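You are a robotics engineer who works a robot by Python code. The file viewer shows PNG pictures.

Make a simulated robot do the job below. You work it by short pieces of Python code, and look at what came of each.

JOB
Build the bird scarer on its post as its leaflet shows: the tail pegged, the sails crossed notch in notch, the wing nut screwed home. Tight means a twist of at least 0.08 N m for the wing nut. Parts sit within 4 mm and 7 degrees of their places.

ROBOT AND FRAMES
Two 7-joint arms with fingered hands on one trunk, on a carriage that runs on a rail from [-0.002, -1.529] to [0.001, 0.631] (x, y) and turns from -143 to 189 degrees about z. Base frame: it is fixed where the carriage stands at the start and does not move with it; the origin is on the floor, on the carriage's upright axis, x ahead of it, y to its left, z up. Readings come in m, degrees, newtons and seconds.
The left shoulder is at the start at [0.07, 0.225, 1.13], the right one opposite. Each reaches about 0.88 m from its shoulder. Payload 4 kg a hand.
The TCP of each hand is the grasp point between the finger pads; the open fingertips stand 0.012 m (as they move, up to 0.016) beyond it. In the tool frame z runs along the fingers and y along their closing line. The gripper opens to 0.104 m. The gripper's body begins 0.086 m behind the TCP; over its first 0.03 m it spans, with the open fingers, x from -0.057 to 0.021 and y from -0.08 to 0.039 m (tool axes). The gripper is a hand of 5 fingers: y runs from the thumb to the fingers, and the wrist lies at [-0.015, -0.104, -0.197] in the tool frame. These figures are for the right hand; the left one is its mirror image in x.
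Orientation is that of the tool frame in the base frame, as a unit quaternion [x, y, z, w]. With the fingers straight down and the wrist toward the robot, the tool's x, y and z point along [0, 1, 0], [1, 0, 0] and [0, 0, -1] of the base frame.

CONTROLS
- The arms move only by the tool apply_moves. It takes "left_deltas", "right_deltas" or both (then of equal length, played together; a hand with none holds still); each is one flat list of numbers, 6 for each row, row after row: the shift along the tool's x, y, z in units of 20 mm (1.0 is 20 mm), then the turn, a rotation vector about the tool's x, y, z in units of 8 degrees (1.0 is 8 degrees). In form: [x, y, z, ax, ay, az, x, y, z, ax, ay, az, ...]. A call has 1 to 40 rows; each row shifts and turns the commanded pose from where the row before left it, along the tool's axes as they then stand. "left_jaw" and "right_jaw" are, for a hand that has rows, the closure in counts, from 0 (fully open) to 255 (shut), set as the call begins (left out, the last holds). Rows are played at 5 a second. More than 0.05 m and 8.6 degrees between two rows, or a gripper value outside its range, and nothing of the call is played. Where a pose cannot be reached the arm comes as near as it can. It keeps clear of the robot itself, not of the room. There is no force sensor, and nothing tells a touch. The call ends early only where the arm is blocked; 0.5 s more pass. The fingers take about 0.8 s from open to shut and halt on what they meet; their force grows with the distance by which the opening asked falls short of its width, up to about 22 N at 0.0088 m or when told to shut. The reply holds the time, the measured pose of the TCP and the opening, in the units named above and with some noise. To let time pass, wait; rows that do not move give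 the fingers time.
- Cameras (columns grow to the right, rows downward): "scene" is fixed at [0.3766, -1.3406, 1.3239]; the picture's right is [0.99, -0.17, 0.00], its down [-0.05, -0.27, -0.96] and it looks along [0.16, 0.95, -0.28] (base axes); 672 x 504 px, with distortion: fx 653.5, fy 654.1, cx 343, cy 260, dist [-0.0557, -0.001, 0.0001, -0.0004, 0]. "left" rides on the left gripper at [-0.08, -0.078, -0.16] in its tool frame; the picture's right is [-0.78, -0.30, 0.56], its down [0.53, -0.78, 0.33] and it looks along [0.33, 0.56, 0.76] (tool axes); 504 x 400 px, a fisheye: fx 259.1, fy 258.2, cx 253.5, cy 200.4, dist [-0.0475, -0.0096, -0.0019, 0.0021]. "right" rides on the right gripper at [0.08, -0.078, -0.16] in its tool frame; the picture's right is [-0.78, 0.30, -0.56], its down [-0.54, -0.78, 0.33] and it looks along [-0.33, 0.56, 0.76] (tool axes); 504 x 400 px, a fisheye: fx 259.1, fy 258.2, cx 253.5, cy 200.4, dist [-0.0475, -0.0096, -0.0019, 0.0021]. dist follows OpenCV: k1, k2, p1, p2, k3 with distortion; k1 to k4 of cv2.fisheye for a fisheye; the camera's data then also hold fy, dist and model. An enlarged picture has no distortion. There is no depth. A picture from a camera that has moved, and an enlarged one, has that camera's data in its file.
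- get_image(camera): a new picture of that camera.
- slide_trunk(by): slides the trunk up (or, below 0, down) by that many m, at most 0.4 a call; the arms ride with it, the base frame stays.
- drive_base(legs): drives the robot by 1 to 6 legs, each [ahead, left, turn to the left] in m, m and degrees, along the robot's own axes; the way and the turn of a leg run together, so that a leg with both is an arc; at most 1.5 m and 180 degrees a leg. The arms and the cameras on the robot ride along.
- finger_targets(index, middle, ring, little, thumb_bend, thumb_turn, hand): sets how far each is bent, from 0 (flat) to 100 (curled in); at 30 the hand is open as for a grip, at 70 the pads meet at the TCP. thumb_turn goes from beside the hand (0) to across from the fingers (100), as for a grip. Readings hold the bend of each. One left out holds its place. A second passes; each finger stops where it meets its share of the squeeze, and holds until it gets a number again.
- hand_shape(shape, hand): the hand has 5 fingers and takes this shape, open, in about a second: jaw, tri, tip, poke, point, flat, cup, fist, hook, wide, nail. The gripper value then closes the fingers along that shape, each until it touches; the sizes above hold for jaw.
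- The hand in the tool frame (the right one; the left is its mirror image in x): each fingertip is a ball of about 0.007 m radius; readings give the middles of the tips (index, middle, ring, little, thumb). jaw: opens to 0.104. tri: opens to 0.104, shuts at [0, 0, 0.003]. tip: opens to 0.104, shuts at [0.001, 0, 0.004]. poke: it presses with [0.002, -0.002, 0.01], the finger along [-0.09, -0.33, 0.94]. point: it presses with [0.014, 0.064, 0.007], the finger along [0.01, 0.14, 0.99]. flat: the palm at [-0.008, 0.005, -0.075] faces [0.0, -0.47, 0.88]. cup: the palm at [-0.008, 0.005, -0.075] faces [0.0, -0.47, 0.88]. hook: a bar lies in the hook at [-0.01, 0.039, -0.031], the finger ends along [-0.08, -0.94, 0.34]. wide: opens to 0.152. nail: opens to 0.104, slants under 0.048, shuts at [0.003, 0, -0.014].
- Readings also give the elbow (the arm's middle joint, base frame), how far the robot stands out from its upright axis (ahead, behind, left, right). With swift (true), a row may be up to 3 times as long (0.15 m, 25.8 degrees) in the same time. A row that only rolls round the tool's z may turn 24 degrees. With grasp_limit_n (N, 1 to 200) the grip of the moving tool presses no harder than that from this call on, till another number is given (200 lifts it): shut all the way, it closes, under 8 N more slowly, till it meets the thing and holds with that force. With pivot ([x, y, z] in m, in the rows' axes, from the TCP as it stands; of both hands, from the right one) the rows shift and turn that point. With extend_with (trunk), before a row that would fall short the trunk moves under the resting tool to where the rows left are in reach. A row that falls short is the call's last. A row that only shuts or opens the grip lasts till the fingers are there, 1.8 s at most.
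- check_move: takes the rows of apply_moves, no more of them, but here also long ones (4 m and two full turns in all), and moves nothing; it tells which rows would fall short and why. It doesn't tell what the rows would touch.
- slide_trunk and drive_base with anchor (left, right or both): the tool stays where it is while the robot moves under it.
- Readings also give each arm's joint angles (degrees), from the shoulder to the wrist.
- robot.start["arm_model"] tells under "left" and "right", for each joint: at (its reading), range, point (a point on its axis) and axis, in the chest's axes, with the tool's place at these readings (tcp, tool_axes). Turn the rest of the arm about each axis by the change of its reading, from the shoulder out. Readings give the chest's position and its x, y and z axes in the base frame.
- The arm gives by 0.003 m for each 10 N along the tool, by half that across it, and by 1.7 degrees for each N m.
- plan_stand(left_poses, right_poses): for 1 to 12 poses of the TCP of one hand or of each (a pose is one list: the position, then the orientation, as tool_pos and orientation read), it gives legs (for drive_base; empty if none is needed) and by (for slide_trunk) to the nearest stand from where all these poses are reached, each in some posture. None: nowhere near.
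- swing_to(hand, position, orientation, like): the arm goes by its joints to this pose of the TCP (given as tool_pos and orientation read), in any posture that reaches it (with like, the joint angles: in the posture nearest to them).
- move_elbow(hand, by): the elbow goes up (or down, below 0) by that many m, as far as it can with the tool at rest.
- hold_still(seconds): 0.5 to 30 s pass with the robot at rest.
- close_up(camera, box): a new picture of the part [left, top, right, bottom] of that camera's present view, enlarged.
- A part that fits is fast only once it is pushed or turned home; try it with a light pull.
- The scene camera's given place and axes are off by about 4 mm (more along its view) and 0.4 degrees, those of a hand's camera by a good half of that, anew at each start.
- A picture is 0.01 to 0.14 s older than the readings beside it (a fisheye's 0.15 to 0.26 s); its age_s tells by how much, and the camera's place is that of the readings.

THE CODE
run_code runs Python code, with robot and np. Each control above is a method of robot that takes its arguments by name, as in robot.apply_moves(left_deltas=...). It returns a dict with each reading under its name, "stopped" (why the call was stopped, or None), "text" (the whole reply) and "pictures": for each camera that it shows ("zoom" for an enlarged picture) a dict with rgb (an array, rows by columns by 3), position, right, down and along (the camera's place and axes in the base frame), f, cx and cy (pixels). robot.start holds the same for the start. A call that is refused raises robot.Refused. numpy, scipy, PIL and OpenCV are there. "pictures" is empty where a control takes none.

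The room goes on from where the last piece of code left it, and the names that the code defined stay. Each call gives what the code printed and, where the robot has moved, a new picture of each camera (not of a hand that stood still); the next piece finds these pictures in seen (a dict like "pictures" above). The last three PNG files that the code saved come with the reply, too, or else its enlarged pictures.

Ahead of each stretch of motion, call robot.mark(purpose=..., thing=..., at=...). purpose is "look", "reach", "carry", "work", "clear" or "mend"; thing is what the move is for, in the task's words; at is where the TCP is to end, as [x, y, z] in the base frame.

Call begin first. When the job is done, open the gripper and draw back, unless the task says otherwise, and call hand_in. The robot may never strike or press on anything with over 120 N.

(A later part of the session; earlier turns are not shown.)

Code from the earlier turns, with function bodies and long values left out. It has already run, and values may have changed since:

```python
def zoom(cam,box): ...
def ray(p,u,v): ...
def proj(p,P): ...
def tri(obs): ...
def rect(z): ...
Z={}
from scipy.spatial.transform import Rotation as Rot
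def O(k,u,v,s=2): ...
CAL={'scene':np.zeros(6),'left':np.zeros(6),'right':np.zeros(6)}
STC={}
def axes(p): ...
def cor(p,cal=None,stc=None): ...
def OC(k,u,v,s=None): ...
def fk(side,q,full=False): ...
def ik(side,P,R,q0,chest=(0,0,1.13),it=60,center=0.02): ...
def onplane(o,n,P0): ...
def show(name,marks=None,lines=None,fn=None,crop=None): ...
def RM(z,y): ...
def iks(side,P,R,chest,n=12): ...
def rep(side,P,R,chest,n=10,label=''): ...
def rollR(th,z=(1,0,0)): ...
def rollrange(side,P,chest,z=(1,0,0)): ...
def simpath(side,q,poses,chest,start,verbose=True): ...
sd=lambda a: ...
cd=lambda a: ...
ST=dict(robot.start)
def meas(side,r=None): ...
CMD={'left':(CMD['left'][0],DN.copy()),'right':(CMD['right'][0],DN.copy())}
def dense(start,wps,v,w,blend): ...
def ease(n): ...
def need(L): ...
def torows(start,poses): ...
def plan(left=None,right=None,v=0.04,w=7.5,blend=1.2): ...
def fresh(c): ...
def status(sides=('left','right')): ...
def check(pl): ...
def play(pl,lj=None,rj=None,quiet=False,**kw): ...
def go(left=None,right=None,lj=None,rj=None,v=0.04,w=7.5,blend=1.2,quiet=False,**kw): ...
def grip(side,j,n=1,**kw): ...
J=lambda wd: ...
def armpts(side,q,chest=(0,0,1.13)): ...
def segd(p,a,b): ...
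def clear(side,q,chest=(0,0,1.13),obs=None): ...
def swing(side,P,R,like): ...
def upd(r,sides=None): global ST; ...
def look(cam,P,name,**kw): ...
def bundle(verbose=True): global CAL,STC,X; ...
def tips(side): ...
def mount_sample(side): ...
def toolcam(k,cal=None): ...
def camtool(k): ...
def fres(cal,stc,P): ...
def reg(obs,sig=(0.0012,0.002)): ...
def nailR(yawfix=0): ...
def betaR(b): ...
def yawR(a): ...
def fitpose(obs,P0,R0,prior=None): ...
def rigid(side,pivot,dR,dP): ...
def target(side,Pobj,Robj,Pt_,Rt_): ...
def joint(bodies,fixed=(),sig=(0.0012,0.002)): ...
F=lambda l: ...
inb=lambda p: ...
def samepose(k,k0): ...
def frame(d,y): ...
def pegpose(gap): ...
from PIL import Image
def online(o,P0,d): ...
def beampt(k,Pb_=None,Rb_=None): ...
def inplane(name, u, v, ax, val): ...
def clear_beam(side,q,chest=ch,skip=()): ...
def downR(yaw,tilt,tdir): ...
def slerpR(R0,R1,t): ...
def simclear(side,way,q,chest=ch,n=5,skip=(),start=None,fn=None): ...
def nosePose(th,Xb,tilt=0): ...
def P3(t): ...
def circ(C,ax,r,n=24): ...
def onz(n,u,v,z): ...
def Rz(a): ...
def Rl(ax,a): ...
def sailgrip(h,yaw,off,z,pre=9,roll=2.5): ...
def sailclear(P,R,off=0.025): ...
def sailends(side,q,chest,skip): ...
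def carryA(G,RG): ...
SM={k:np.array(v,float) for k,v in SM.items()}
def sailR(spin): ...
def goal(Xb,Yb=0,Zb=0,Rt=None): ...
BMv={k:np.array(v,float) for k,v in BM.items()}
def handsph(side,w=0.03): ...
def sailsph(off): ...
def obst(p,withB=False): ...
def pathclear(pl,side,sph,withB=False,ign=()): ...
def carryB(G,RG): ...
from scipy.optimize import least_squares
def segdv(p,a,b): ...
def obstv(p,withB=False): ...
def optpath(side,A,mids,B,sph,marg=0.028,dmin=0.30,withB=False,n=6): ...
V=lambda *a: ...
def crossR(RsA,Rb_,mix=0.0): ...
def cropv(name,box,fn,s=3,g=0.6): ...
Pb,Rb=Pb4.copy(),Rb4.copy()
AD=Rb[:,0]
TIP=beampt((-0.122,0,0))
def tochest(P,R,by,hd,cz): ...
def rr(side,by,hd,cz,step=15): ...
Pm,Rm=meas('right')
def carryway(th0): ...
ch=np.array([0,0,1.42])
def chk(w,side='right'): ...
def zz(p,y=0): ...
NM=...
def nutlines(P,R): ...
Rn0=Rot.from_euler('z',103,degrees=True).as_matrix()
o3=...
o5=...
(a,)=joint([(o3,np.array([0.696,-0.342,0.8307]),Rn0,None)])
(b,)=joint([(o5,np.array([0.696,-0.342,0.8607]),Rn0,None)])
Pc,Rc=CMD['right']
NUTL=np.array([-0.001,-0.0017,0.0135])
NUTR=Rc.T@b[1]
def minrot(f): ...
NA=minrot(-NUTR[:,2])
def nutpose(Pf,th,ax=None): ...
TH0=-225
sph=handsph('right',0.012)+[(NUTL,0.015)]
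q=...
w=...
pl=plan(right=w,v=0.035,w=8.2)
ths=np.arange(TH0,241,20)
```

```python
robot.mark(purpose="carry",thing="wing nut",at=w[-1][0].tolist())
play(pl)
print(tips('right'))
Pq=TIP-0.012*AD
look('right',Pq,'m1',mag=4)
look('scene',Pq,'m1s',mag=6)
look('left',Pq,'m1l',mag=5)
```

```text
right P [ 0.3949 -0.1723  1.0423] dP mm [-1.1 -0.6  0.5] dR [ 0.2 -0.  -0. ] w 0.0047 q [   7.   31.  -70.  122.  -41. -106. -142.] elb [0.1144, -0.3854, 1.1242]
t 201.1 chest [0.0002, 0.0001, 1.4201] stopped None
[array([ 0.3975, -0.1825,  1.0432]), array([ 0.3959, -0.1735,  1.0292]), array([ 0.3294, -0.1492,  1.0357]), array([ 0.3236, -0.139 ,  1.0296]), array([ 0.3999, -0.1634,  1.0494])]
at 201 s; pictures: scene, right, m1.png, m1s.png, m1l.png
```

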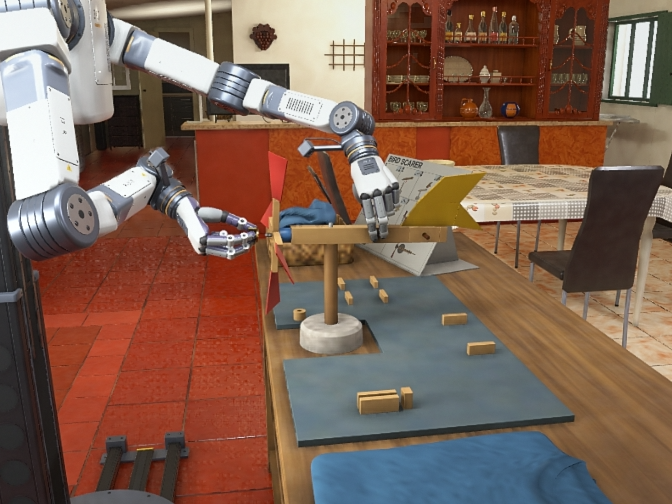

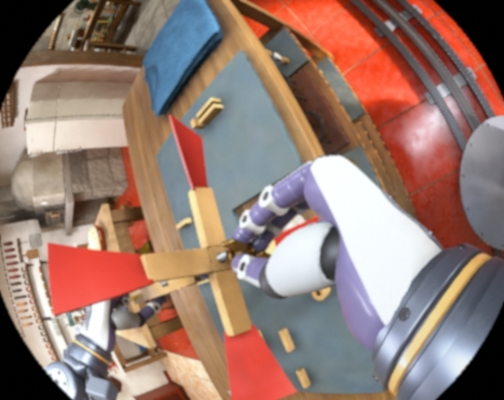

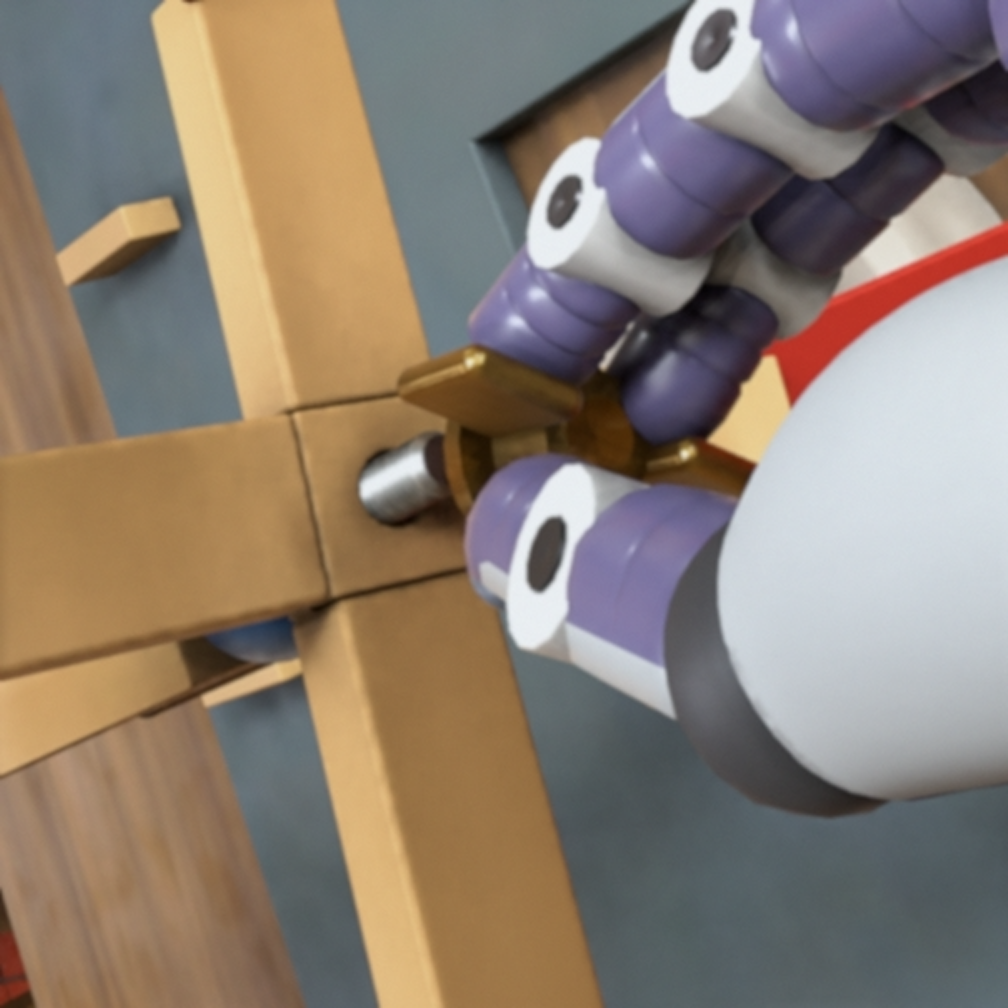

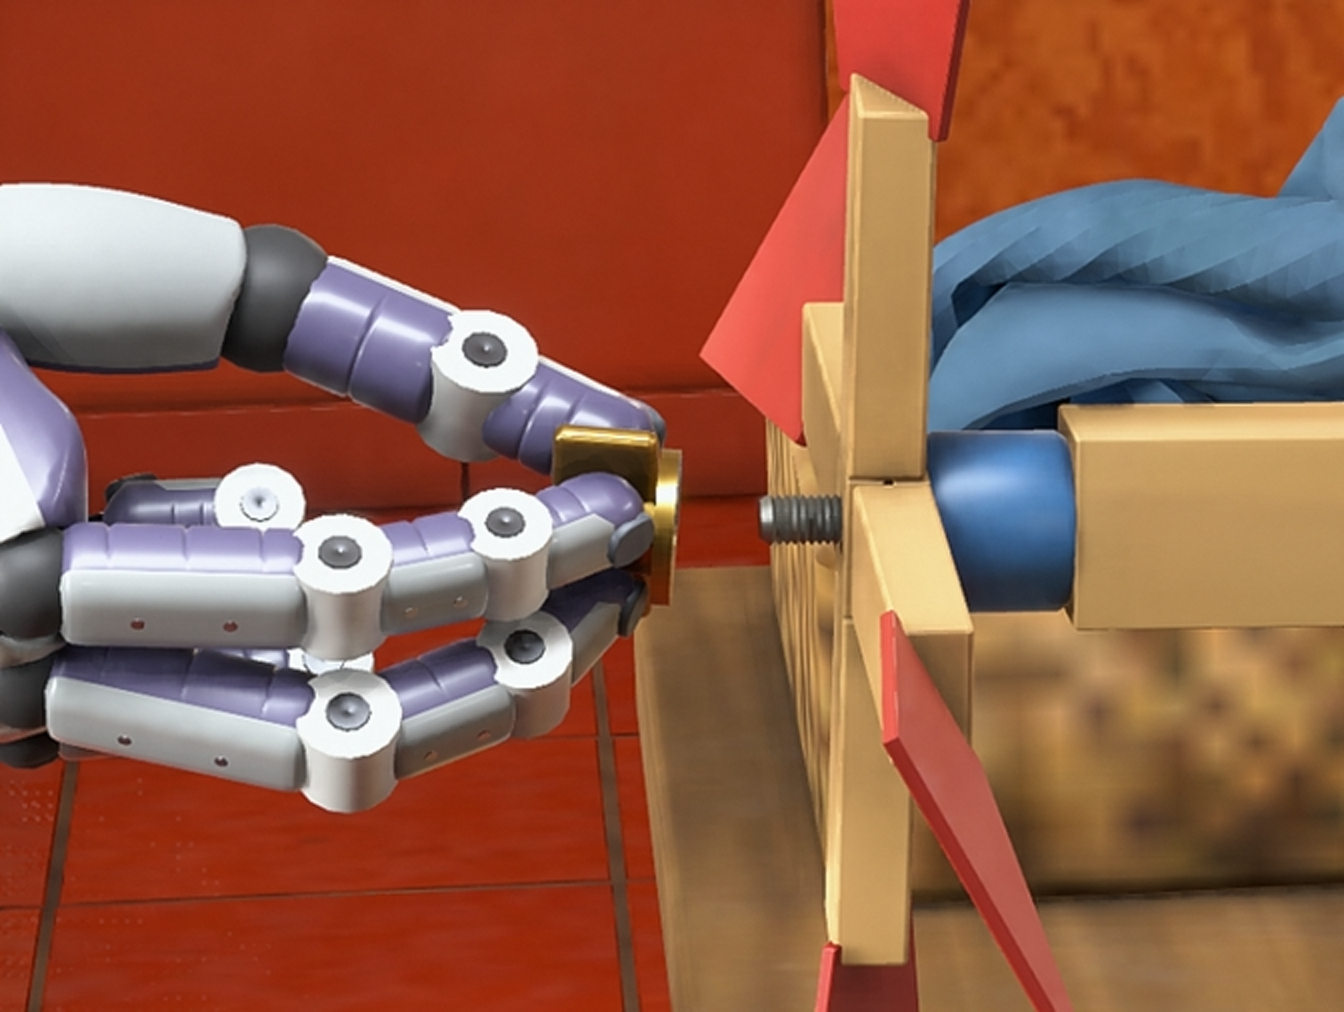

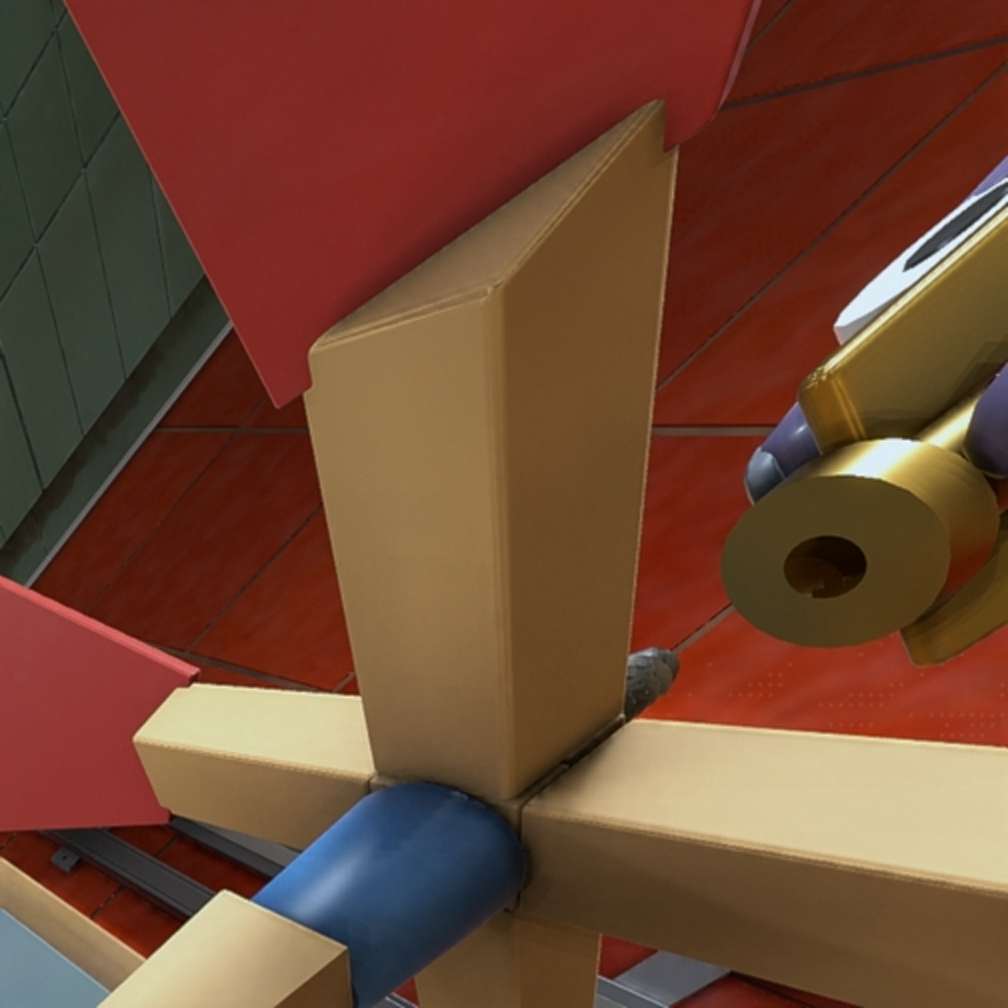

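```python
print(BMv); print(SM)
cropv('m1s',(520,400,920,660),'a.png',s=3)
cropv('m1',(330,300,780,600),'b.png',s=3)
cropv('m1l',(600,340,1008,740),'c.png',s=3)
```

```text
{'hole': array([0.   , 0.   , 0.015]), 'nnb': array([-0.075, -0.012, -0.015]), 'nnt': array([-0.075, -0.012,  0.015]), 'nfb': array([-0.075,  0.012, -0.015]), 'nft': array([-0.075,  0.012,  0.015]), 'ent': array([ 0.225, -0.012,  0.015]), 'enb': array([ 0.225, -0.012, -0.015]), 'eft': array([0.225, 0.012, 0.015]), 'efb': array([ 0.225,  0.012, -0.015]), 'side': array([ 0.18 , -0.012,  0.   ]), 'sidef': array([0.18 , 0.012, 0.   ]), 's0t': array([ 0.15 , -0.012,  0.015]), 's0b': array([ 0.15 , -0.012, -0.015]), 's1t': array([ 0.21 , -0.012,  0.015]), 's1b': array([ 0.21 , -0.012, -0.015]), 'tip': array([-0.122,  0.   ,  0.   ]), 'thr': array([-0.1058,  0.    ,  0.    ]), 'spo': array([-0.0968,  0.    , -0.0006])}
{'hole': array([0., 0., 0.]), 'holeb': array([ 0.   ,  0.   , -0.006]), 'nmf': array([-0.0117, -0.0105,  0.006 ]), 'nmn': array([-0.0117,  0.0105,  0.006 ]), 'npf': array([ 0.0117, -0.0105,  0.006 ]), 'npn': array([0.0117, 0.0105, 0.006 ]), 'ef': array([-0.07  , -0.0105,  0.006 ]), 'en': array([-0.07  ,  0.0105,  0.006 ]), 'enb': array([-0.07 ,  0.011, -0.006]), 'efb': array([-0.07 , -0.011, -0.006]), 'pfb': array([ 0.07 , -0.011, -0.006]), 'pnb': array([ 0.07 ,  0.011, -0.006]), 't1': array([ 0.15 , -0.028, -0.015]), 't2': array([0.15 , 0.028, 0.015]), 't3': array([-0.15 , -0.028,  0.015]), 't4': array([-0.15 ,  0.028, -0.015])}
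at 201 s; pictures: a.png, b.png, c.png
```

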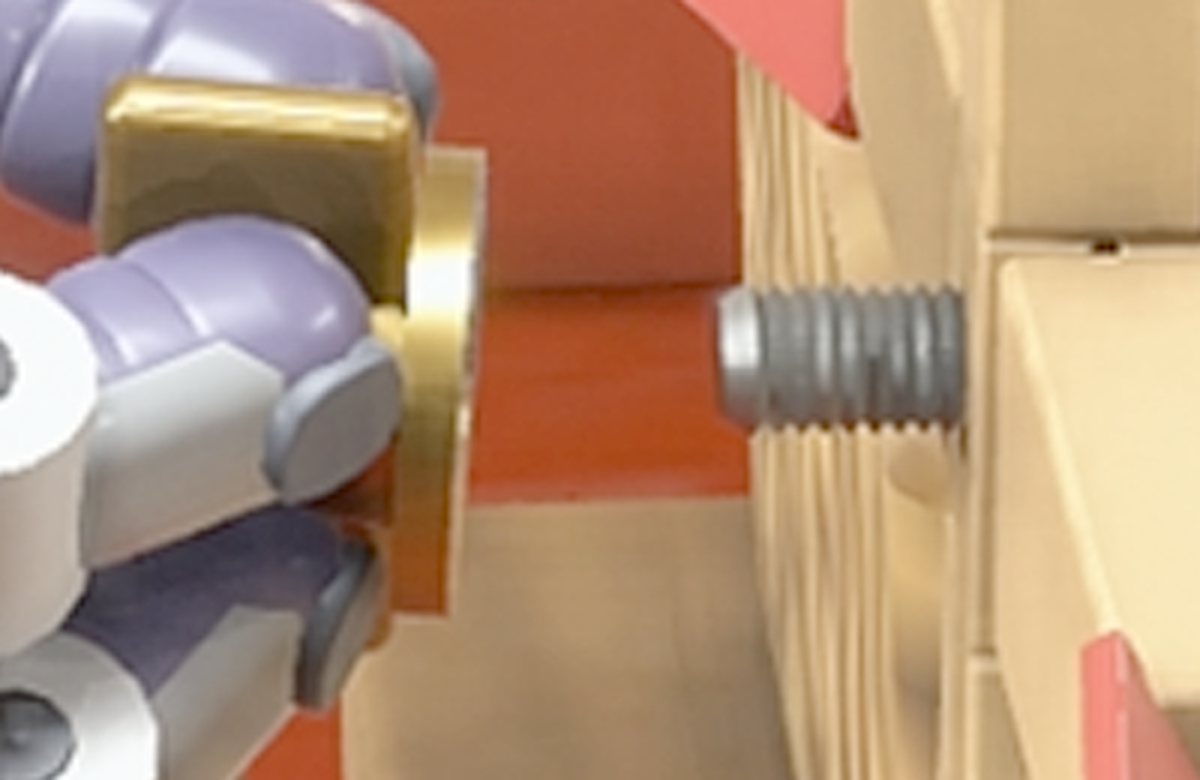

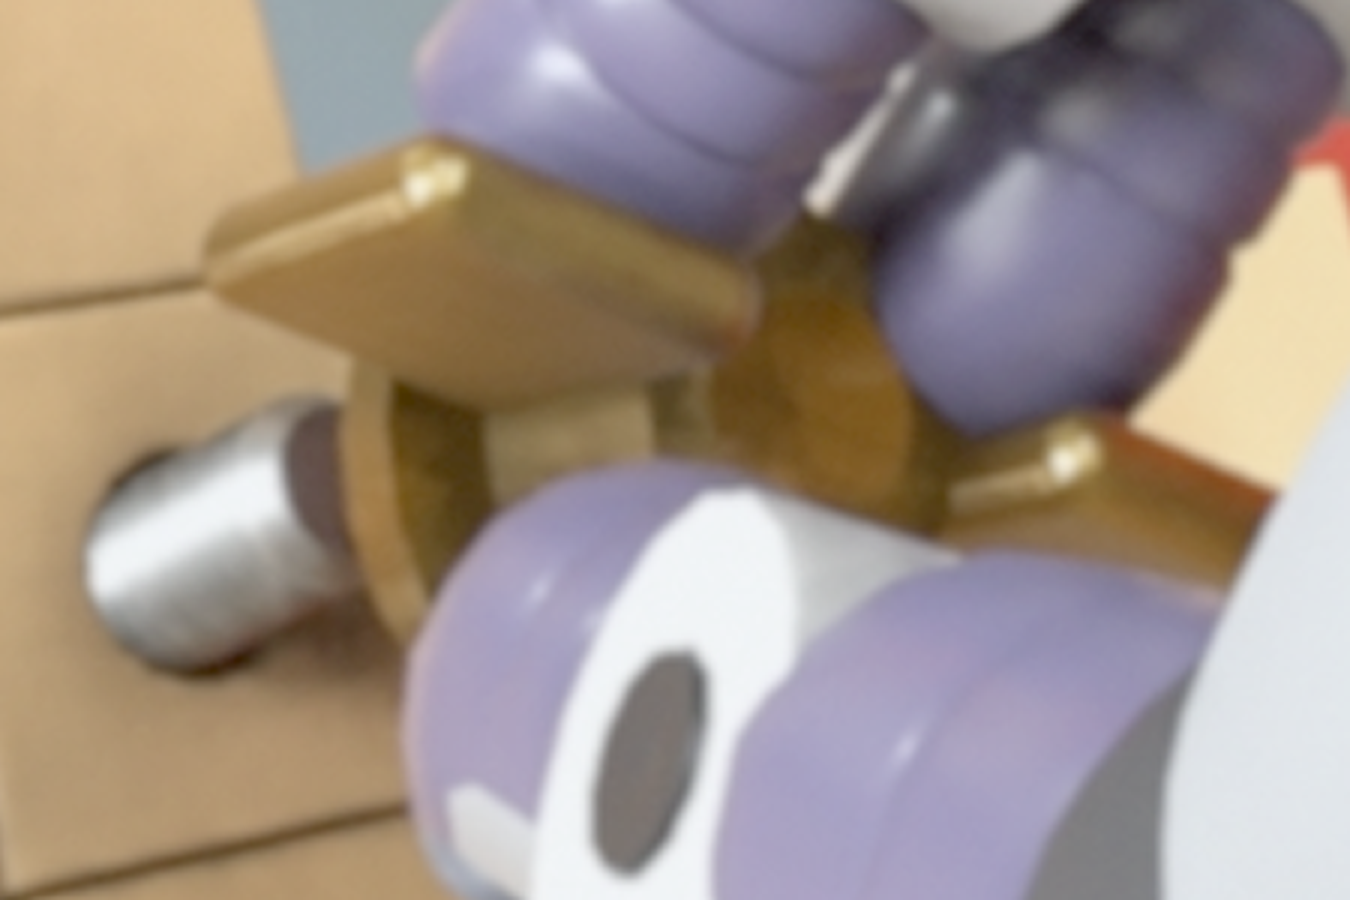

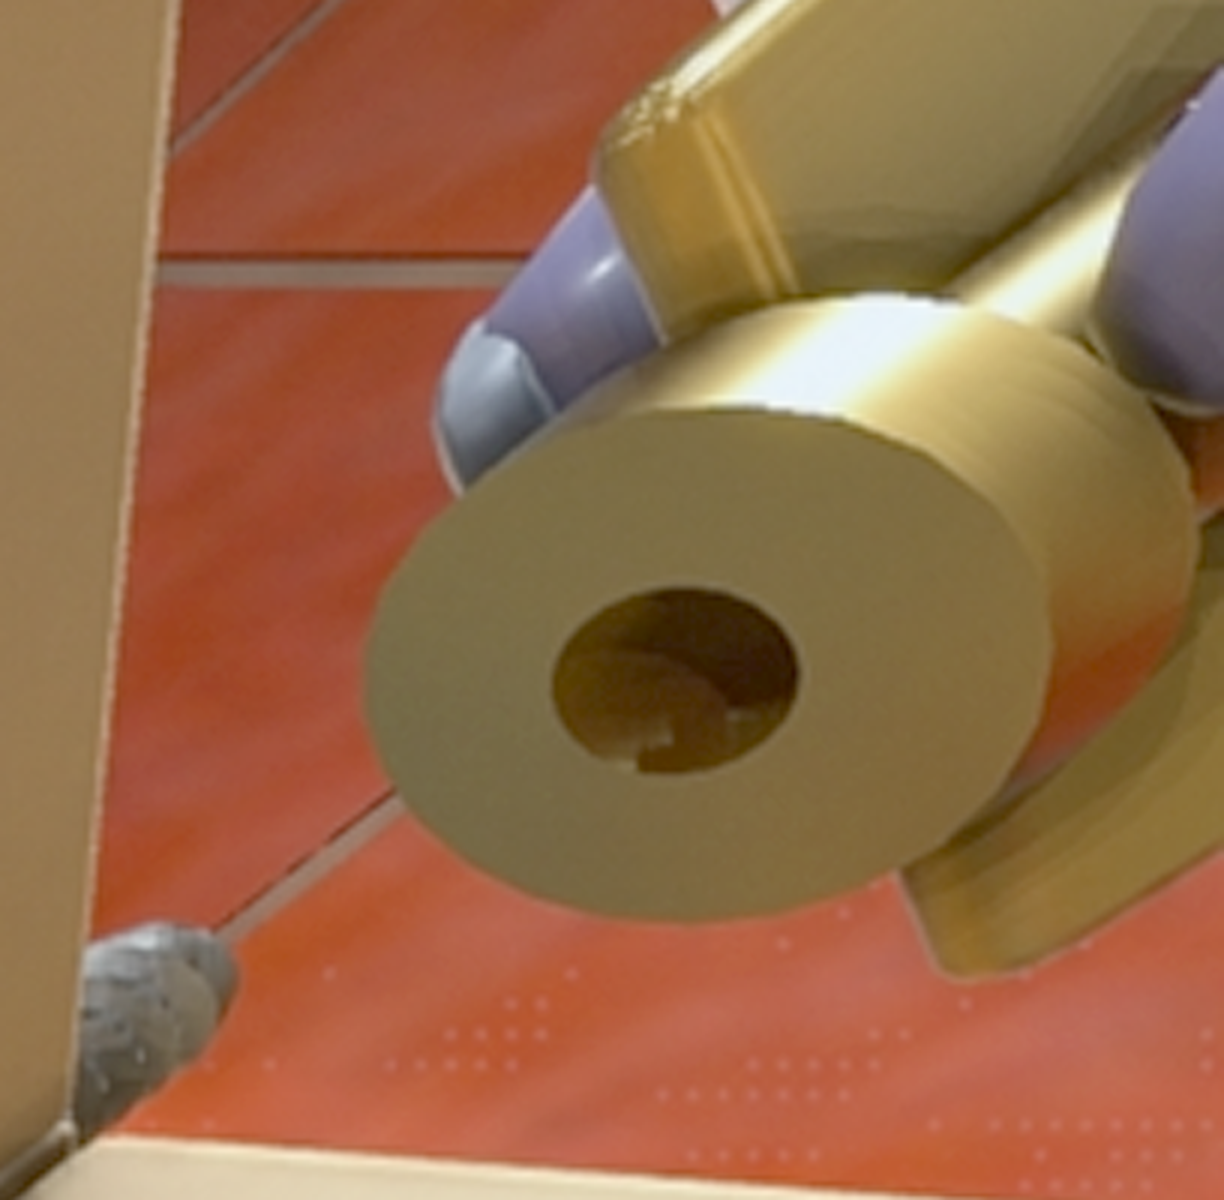

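```python
def joint2(bodies,curves=(),sig=(0.0012,0.002)):
    """as joint, plus curves: (body,key,[(u,v)..],z,r) points on a circle about the body's z"""
    keys={o[0] for b in bodies for o in b[0]}|{c[1] for c in curves}
    sts=sorted({Z[k]['st'] for k in keys if Z[k]['cam']!='scene'}); nb=len(bodies)
    an=np.linspace(0,2*np.pi,721)
    def un(x): return [(b[1]+x[6*i:6*i+3],Rot.from_rotvec(x[6*i+3:6*i+6]).as_matrix()@b[2]) for i,b in enumerate(bodies)],{s:x[6*nb+6*i:6*nb+6*i+6] for i,s in enumerate(sts)}
    def res(x,rep=False):
        ps,stc=un(x); C={k:cor(Z[k],CAL,stc) for k in keys}; r=[]
        for i,(b,(P,R)) in enumerate(zip(bodies,ps)):
            for k,u,v,l in b[0]:
                e=(proj(C[k],P+R@np.array(l))[0]+.5)*2-.5-[u,v]; r+=list(e/1.5)
                if rep and np.hypot(*e)>3.5: print('   res',i,k,(u,v),e.round(1))
            if b[3] is not None: r+=list(x[6*i:6*i+6]/np.array(b[3]))
        for i,k,pts,z,rad in curves:
            P,R=ps[i]; c=(proj(C[k],P+np.c_[rad*np.cos(an),rad*np.sin(an),0*an+z]@R.T)+.5)*2-.5; ds=[]
            for p in pts:
                j=min(np.argmin(np.linalg.norm(c-p,axis=1)),719); t=c[j+1]-c[j]; t/=np.linalg.norm(t); d=(p[0]-c[j][0])*t[1]-(p[1]-c[j][1])*t[0]; r.append(d/1.0); ds.append(round(d,1))
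            if rep: print('   curve',k,ds)
        for s in sts: r+=list(stc[s][:3]/sig[0])+list(stc[s][3:]/sig[1])
        return np.array(r)
    s=least_squares(res,np.zeros(6*nb+6*len(sts)),x_scale=0.001,loss='soft_l1',f_scale=2,diff_step=None); ps,stc=un(s.x); STC.update(stc); res(s.x,True)
    for P,R in ps: print('pose',P,Rot.from_matrix(R).as_rotvec(degrees=True).round(2))
    for k in sts: print('  ',k,(stc[k][:3]*1000).round(1),np.degrees(stc[k][3:]).round(2))
    return ps
def cc(box,s,pts): return [(box[0]+(u+.5)/s-.5,box[1]+(v+.5)/s-.5) for u,v in pts]
Pc,Rc=CMD['right']
on=[('m1s',675.7,527.5,(0,0,0)),('m1s',560,434.3,NM['o1']),('m1s',653.3,439.3,NM['b1']),
    ('m1',476.7,355,NM['o1']),('m1',576,401.7,NM['i1']),('m1',401.7,387.3,NM['b1']),('m1',689.3,449,NM['i2']),('m1',599.3,435,NM['hub']),
    ('m1l',825.3,566.7,(0,0,0)),('m1l',816.7,383,NM['b1']),('m1l',921.7,661.7,NM['b2'])]
cv=[(0,'m1l',cc((600,340),3,[(363,670),(700,407),(1052,640),(690,925),(470,495),(950,480),(950,845),(470,860)]),0,0.012),
    (0,'m1s',[(682.3,452),(669.3,603)],0,0.012)]
ob=[('m1s',760,518.3,BMv['tip']),('m1s',841.7,519.3,(-0.109,0,0)),('m1',446,461.7,BMv['tip']),('m1',391.7,487.3,(-0.109,0,0)),('m1l',660,665,BMv['tip']),
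    ('m1s',1079,436,BMv['nnt']),('m1s',1078,628,BMv['nnb']),('m1s',1060,407,BMv['nft']),('m1l',231,891,BMv['nnt']),('m1l',347,946,BMv['nft'])]
(nP,nR),(bP,bR)=joint2([(on,Pc+Rc@NUTL,Rc@NUTR,None),(ob,Pb,Rb,[0.001]*3+[0.02]*3)],cv[:1])
print('nut in beam',bR.T@(nP-bP),'axis',bR.T@-nR[:,2]); print('tip',bP+bR@BMv['tip'],bR[:,0],-nR[:,2])
print('in tool',Rc.T@(nP-Pc),Rc.T@nR)
look('scene',(0.72,-0.165,1.03),'m1t',mag=5)
show('m1t',marks=[bP+bR@v for v in BMv.values()],fn='a.png')
show('m1s',lines=nutlines(nP,nR),marks=[bP+bR@v for v in BMv.values()],fn='b.png')
show('m1l',lines=nutlines(nP,nR)+[circ(bP+bR@np.array([x,0,0]),bR[:,0],r,33) for x,r in ((-0.121,0.0038),(-0.109,0.0038))],marks=[bP+bR@v for v in BMv.values()],fn='c.png')
```

```text
res 0 m1s (560, 434.3) [-4.9 -1.6]
   res 0 m1 (401.7, 387.3) [-0.7 -4.4]
   res 0 m1l (825.3, 566.7) [-2.  3.]
   res 0 m1l (816.7, 383) [ 3.2 -8. ]
   res 0 m1l (921.7, 661.7) [29.  -9.6]
   res 1 m1s (841.7, 519.3) [ 5.6 -0.8]
   res 1 m1l (231, 891) [-2.8 -6. ]
   res 1 m1l (347, 946) [6.1 0.5]
   curve m1l [np.float64(-1.1), np.float64(3.3), np.float64(-0.2), np.float64(-0.6), np.float64(-0.2), np.float64(0.0), np.float64(0.5), np.float64(-2.3)]
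pose [ 0.4109 -0.1697  1.0382] [ 23.54 -81.73 -32.67]
pose [ 0.5456 -0.1687  1.0347] [-1.07  2.33  1.92]
   left95 [-0.7  1.9  0.7] [-0.09 -0.13  0.02]
   right94 [ 1.2  0.1 -2.1] [-0.04  0.04 -0.02]
nut in beam [-0.1347  0.0034 -0.0019] axis [ 0.9922 -0.1012 -0.073 ]
tip [ 0.4238 -0.1727  1.0397] [ 0.9986  0.0332 -0.0409] [ 0.9913 -0.0696 -0.1117]
in tool [-0.003  -0.0007  0.0151] [[ 0.9889 -0.1453 -0.0311]
 [-0.1455 -0.9893 -0.0057]
 [-0.03    0.0102 -0.9995]]
at 201 s; pictures: a.png, b.png, c.png
```

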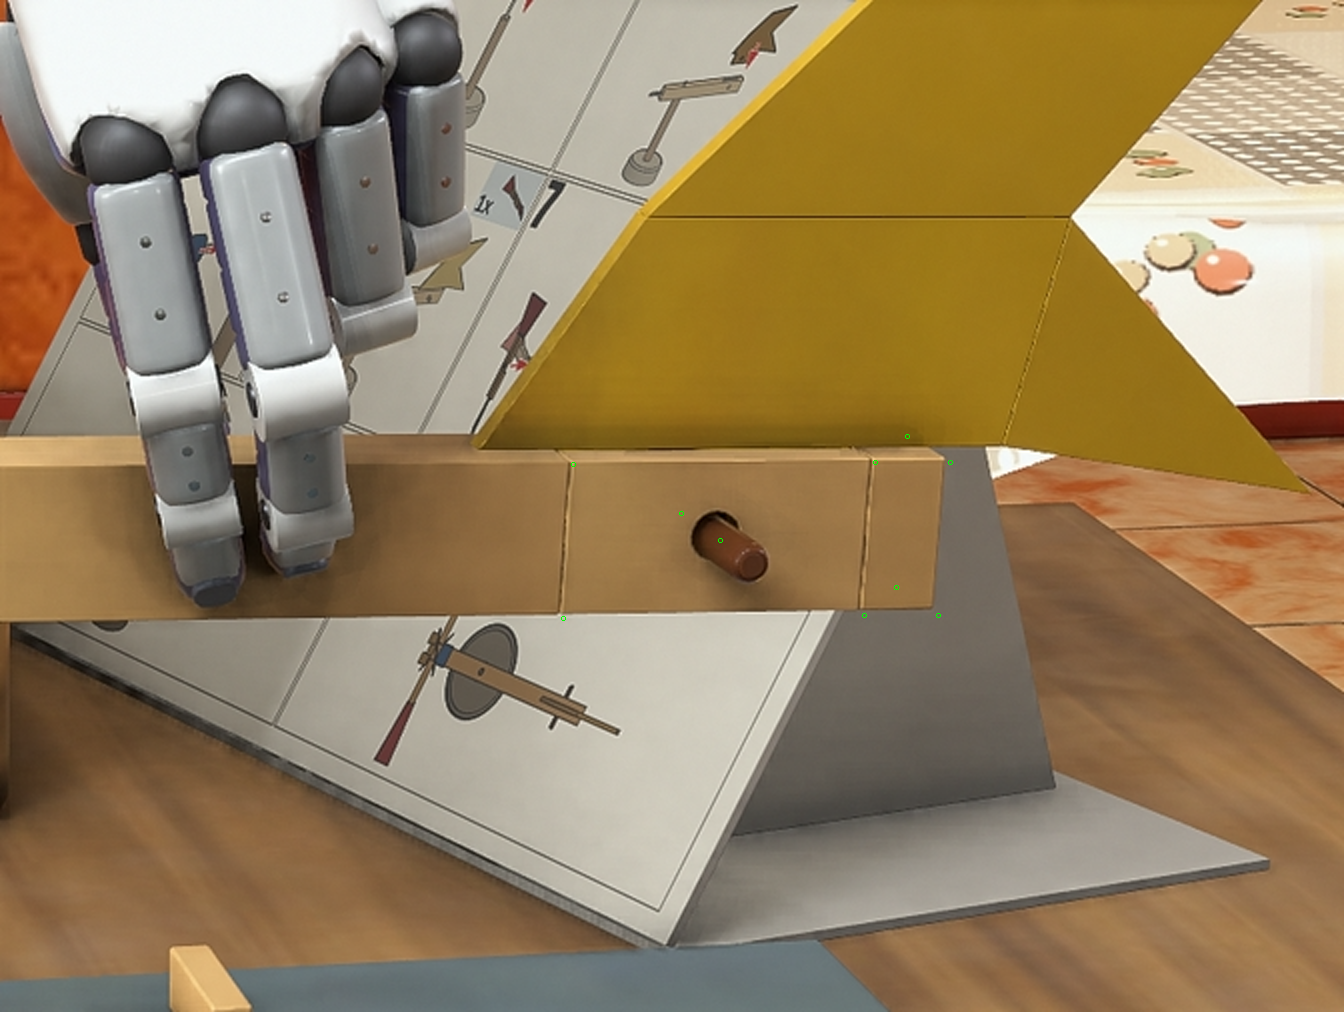

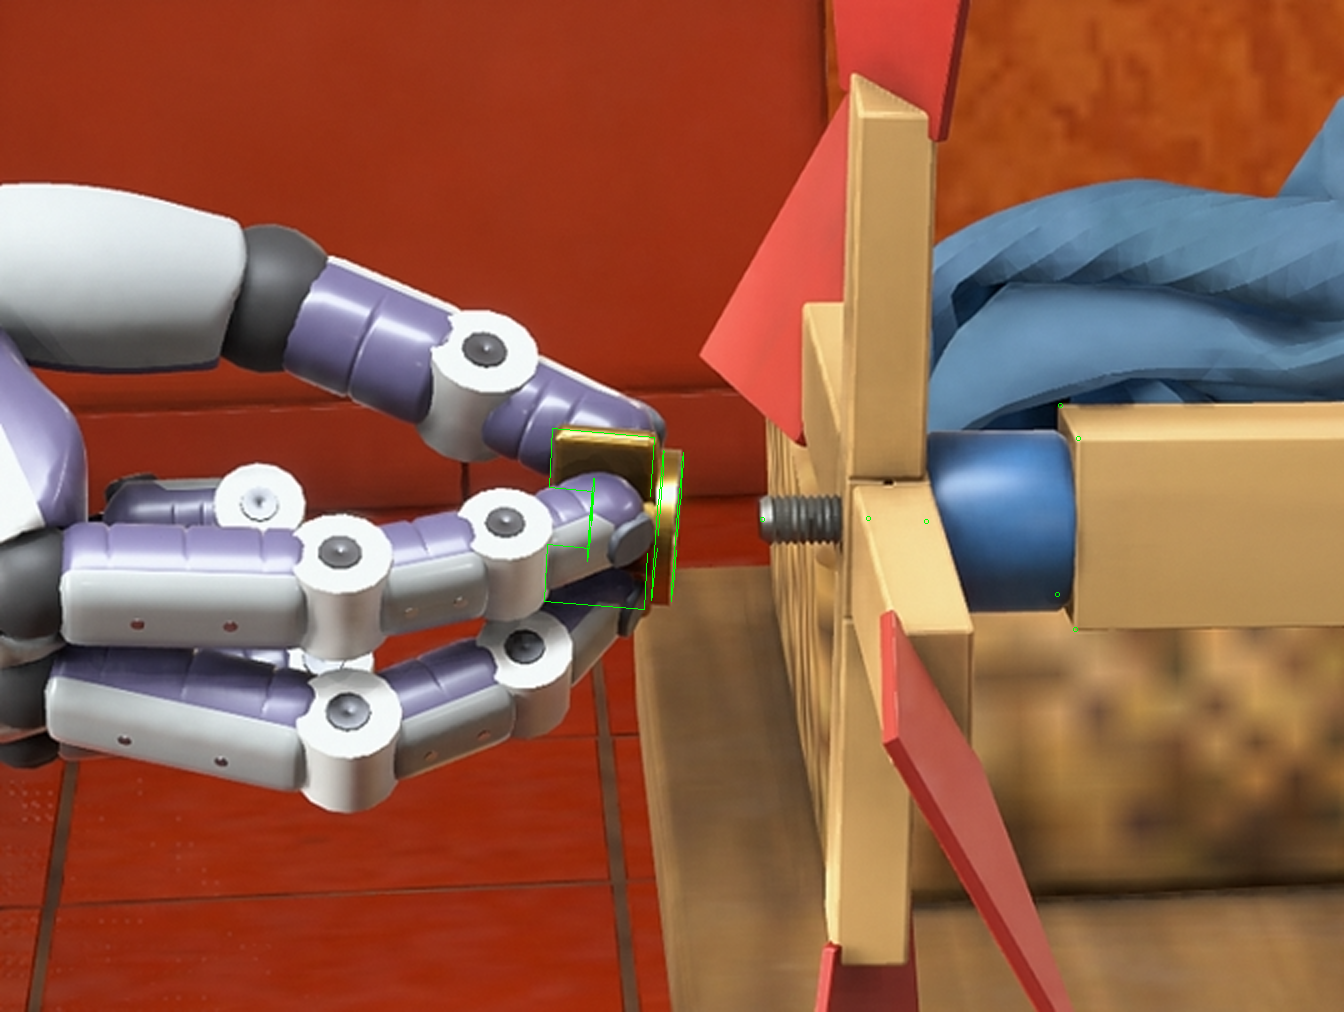

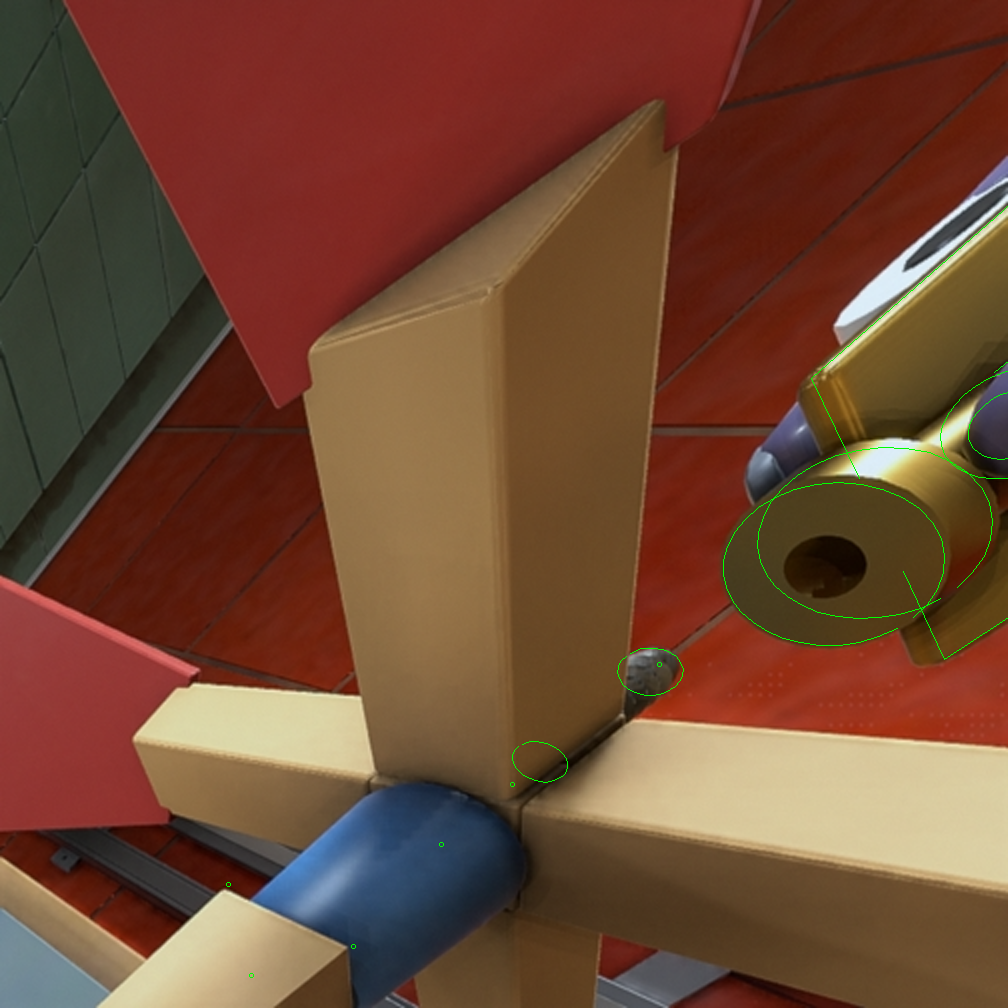

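```python
NM={'hub':(0,0,0.0132),'o1':(0.0203,0,0.0187),'i1':(0.0078,0,0.0187),'o2':(-0.0203,0,0.0187),'i2':(-0.0078,0,0.0187),'b1':(0.0207,0,0.0046),'b2':(-0.0207,0,0.0046)}
on=[('m1s',675.7,527.5,(0,0,0)),('m1s',560,434.3,NM['o1']),('m1s',653.3,439.3,NM['b1']),
    ('m1',476.7,355,NM['o1']),('m1',576,401.7,NM['i1']),('m1',401.7,387.3,NM['b1']),('m1',689.3,449,NM['i2']),('m1',599.3,435,NM['hub']),
    ('m1l',825.3,566.7,(0,0,0)),('m1l',816.7,383,NM['b1'])]
ob2=[o for o in ob if not(o[0]=='m1s' and o[1]==841.7)]+[('m1t',571,463,BMv['s0t']),('m1t',560,613,BMv['s0b']),('m1t',871,459,BMv['s1t']),('m1t',860,608,BMv['s1b']),('m1t',943,458,BMv['ent']),('m1t',932,607,BMv['enb']),('m1t',716,535,BMv['side'])]
(nP,nR),(bP,bR)=joint2([(on,nP,nR,None),(ob2,Pb,Rb,[0.001]*3+[0.03]*3)],cv[:1])
print('nut in beam',bR.T@(nP-bP),'axis',bR.T@-nR[:,2]); print('tip',bP+bR@BMv['tip'],bR[:,0],-nR[:,2])
print('in tool',Rc.T@(nP-Pc),Rc.T@nR)
show('m1',lines=nutlines(nP,nR)+[circ(bP+bR@np.array([x,0,0]),bR[:,0],r,33) for x,r in ((-0.121,0.0036),(-0.109,0.0042))]+[[bP+bR@np.array([x,0,0]) for x in (-0.109,-0.15)]],marks=[bP+bR@v for v in BMv.values()],fn='c.png')
```

```text
res 0 m1 (401.7, 387.3) [-0.8 -7.1]
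   res 0 m1 (599.3, 435) [ 3.9 -0.5]
   res 0 m1l (816.7, 383) [-0.9 -9.9]
   res 1 m1 (391.7, 487.3) [-0.1  3.6]
   res 1 m1l (231, 891) [-3.3 -3.8]
   res 1 m1l (347, 946) [7.8 0.4]
   curve m1l [np.float64(0.4), np.float64(2.8), np.float64(-0.7), np.float64(-0.1), np.float64(-0.1), np.float64(-0.4), np.float64(0.1), np.float64(-0.7)]
pose [ 0.4108 -0.1699  1.038 ] [ 23.54 -81.7  -33.18]
pose [ 0.5456 -0.1674  1.0348] [-0.37  2.29  2.56]
   left95 [-0.4  1.7  0.8] [-0.08 -0.19  0.05]
   right94 [ 0.9 -0.3 -3.6] [-0.04  0.1  -0.03]
nut in beam [-0.1348  0.0036 -0.0023] axis [ 0.9902 -0.1185 -0.074 ]
tip [ 0.4239 -0.1729  1.0397] [ 0.9982  0.0446 -0.0401] [ 0.9908 -0.0748 -0.113 ]
in tool [-0.0031 -0.0004  0.015 ] [[ 0.9897 -0.1392 -0.0338]
 [-0.1396 -0.9901 -0.0103]
 [-0.0321  0.0149 -0.9994]]
at 201 s; pictures: c.png
```

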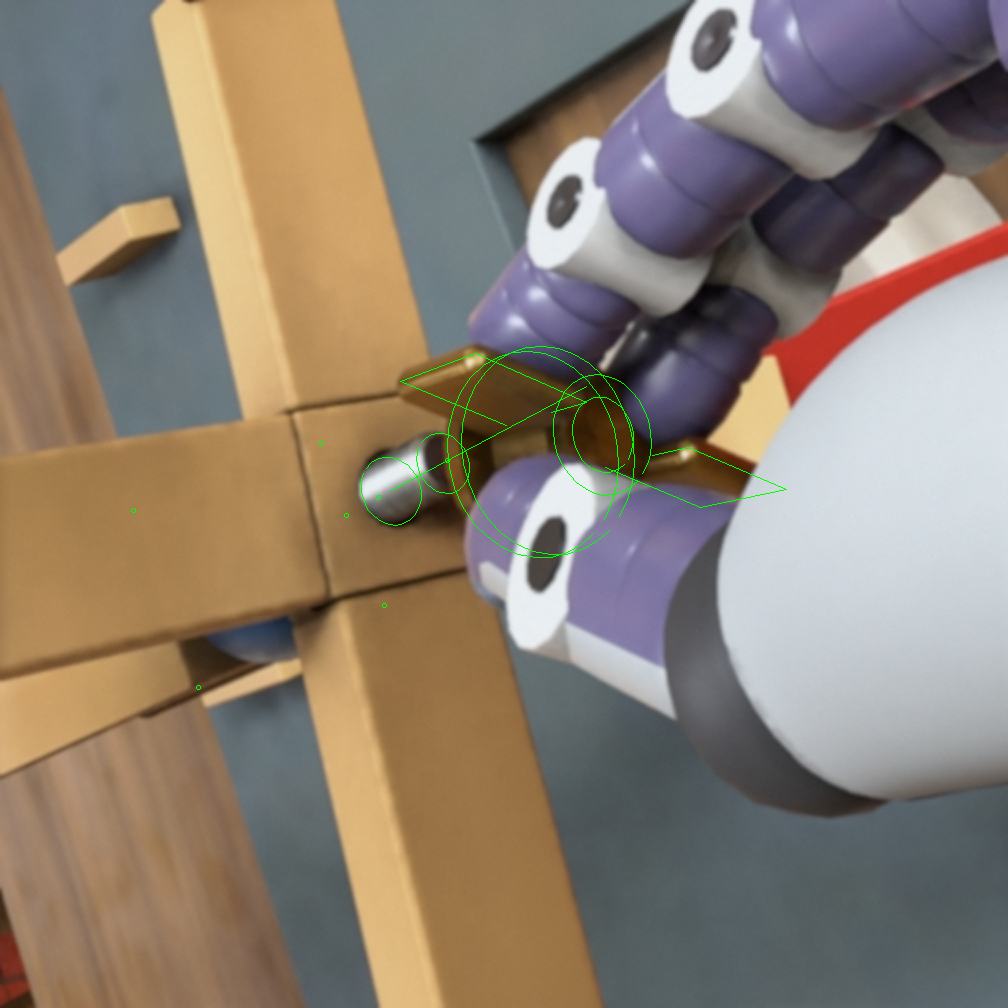

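```python
def avgmeas(side,n=6):
    Ps=[];Rs=[];T=[];Ms=[];Cs=[]
    for i in range(n):
        r=robot.get_image(camera=side); P,R=meas(side,r); p=r['pictures'][side]
        Ps.append(P);Rs.append(R);T.append((np.array(r[side+'_fingertips'])-P)@R); Ms.append(R.T@axes(p)); Cs.append(R.T@(p['position']-P))
    return np.mean(Ps,0),np.std(Ps,0),Rot.from_matrix(Rs).mean().as_matrix(),np.mean(T,0),np.mean(Ms,0),np.mean(Cs,0),np.std(Cs,0)
Pm,sP,Rm,Tm,MM,CM,sC=avgmeas('right')
print(Pm,sP,Pm-CMD['right'][0],Rot.from_matrix(Rm@CMD['right'][1].T).as_rotvec(degrees=True)); print(Tm); print(CM,sC)
def intool(name,P,R):
    z=Z[name]; c=cor(z); Mc=axes(c); k=CAL['right']
    Mt=MM@Rot.from_rotvec(k[3:]).as_matrix(); Ct=CM+MM@k[:3]
    return Ct+Mt@(Mc.T@(P-c['position'])), Mt@Mc.T@R
print(intool('m1',nP,nR)); print(intool('n5',*b))
```

```text
Traceback (most recent call last):
  File "code177", line 7, in <module>
    Pm,sP,Rm,Tm,MM,CM,sC=avgmeas('right')
                         ~~~~~~~^^^^^^^^^
  File "code177", line 4, in avgmeas
    r=robot.get_image(camera=side); P,R=meas(side,r); p=r['pictures'][side]
                                        ~~~~^^^^^^^^
  File "code12", line 5, in meas
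    return np.array(r[side+'_tool_pos'],float),Rot.from_quat(r[side+'_orientation']).as_matrix()
                    ~^^^^^^^^^^^^^^^^^^
KeyError: 'right_tool_pos'
at 201 s; pictures: none, as the robot has not moved
```

```python
print(ST['pictures'].keys())
src=ST if 'right' in ST['pictures'] else robot.start
p=src['pictures']['right']; P,R=meas('right',src); MM=R.T@axes(p); CM=R.T@(p['position']-P); print(MM,CM)
p=robot.start['pictures']['right']; P,R=meas('right',robot.start); print(R.T@axes(p),R.T@(p['position']-P))
def intool(name,P,R):
    z=Z[name]; c=cor(z); Mc=axes(c); k=CAL['right']
    Mt=MM@Rot.from_rotvec(k[3:]).as_matrix(); Ct=CM+MM@k[:3]
    return Ct+Mt@(Mc.T@(P-c['position'])), Mt@Mc.T@R
print(intool('m1',nP,nR)); print(intool('n5',*b))
def tipsT(side='right'):
    P,R=meas(side); return (np.array(tips(side))-P)@R
print(tipsT())
pp=np.array([robot.get_image(camera='right')['pictures']['right']['position'] for i in range(5)]); print(pp, CMD['right'][0]+CMD['right'][1]@CM)
```

```text
dict_keys([])
[[-0.7763 -0.5325 -0.3373]
 [ 0.2927 -0.7784  0.5553]
 [-0.5582  0.3323  0.7602]] [ 0.0815 -0.0775 -0.1605]
[[-0.7763 -0.5325 -0.3373]
 [ 0.2927 -0.7784  0.5553]
 [-0.5582  0.3323  0.7602]] [ 0.0815 -0.0775 -0.1605]
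(array([-0.0031,  0.0024,  0.0174]), array([[ 0.9894, -0.141 , -0.0334],
       [-0.1414, -0.9899, -0.0091],
       [-0.0318,  0.0137, -0.9994]]))
(array([-0.001 , -0.0001,  0.0135]), array([[ 0.9923, -0.1231, -0.0163],
       [-0.1207, -0.9869,  0.1071],
       [-0.0293, -0.1043, -0.9941]]))
[[ 0.008   0.0062  0.0029]
 [-0.0083  0.0099  0.0027]
 [-0.025  -0.0036 -0.065 ]
 [-0.0369 -0.0058 -0.0704]
 [-0.001  -0.0118  0.0036]]
[[ 0.2527 -0.1662  1.1745]
 [ 0.2527 -0.1662  1.1745]
 [ 0.2527 -0.1662  1.1745]
 [ 0.2527 -0.1662  1.1745]
 [ 0.2527 -0.1662  1.1745]] [ 0.2515 -0.1676  1.1742]
at 201 s; pictures: none, as the robot has not moved
```

```python
Pb,Rb=bP,bR; AD=Rb[:,0]; TIP=Pb+Rb@BMv['tip']; HUB=Pb+Rb@np.array([-0.103,0,0])
Pc,Rc=CMD['right']
NUTL=np.array([-0.0023,-0.0003,0.0146]); NUTR=Rc.T@nR
NA=minrot([0.03,0.005,1])
OFF=nP-(Pc+Rc@NUTL); print('base offset',OFF)
def nutpose(Pf,th,ax=None):
    R=rollR(th,AD if ax is None else ax)@NA.T; return (np.array(Pf)-OFF-R@NUTL,R)
g=nutpose(TIP-0.003*AD,TH0); m=nutpose(TIP-0.008*AD,TH0)
print(g[0]-Pc,Rot.from_matrix(g[1]@Rc.T).as_rotvec(degrees=True))
robot.mark(purpose="carry",thing="wing nut",at=g[0].tolist())
go(right=[m,g],v=0.004,w=4,blend=0.5)
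print(tipsT())
Pq=TIP-0.004*AD
look('right',Pq,'m2',mag=5,sv=False)
look('scene',Pq,'m2s',mag=6,sv=False)
look('left',Pq,'m2l',mag=5,sv=False)
cropv('m2s',(500,380,900,660),'a.png',s=3)
cropv('m2',(300,280,800,680),'b.png',s=2)
cropv('m2l',(500,380,1008,800),'c.png',s=2)
```

```text
base offset [ 0.0004  0.0006 -0.0005]
[ 0.0101 -0.0048  0.0008] [ 0.4283 -4.1402  6.46  ]
right P [ 0.4046 -0.1775  1.0438] dP mm [-1.5 -1.   1.1] dR [ 0.  -0.   0.2] w 0.0048 q [   8.   37.  -72.  123.  -43.  -98. -138.] elb [0.1156, -0.412, 1.1383]
t 202.5 chest [0.0, 0.0003, 1.4201] stopped None
[[ 0.008   0.0062  0.0029]
 [-0.0083  0.0099  0.0027]
 [-0.025  -0.0036 -0.065 ]
 [-0.0369 -0.0058 -0.0704]
 [-0.001  -0.0118  0.0036]]
at 203 s; pictures: scene, right, a.png, b.png, c.png
```

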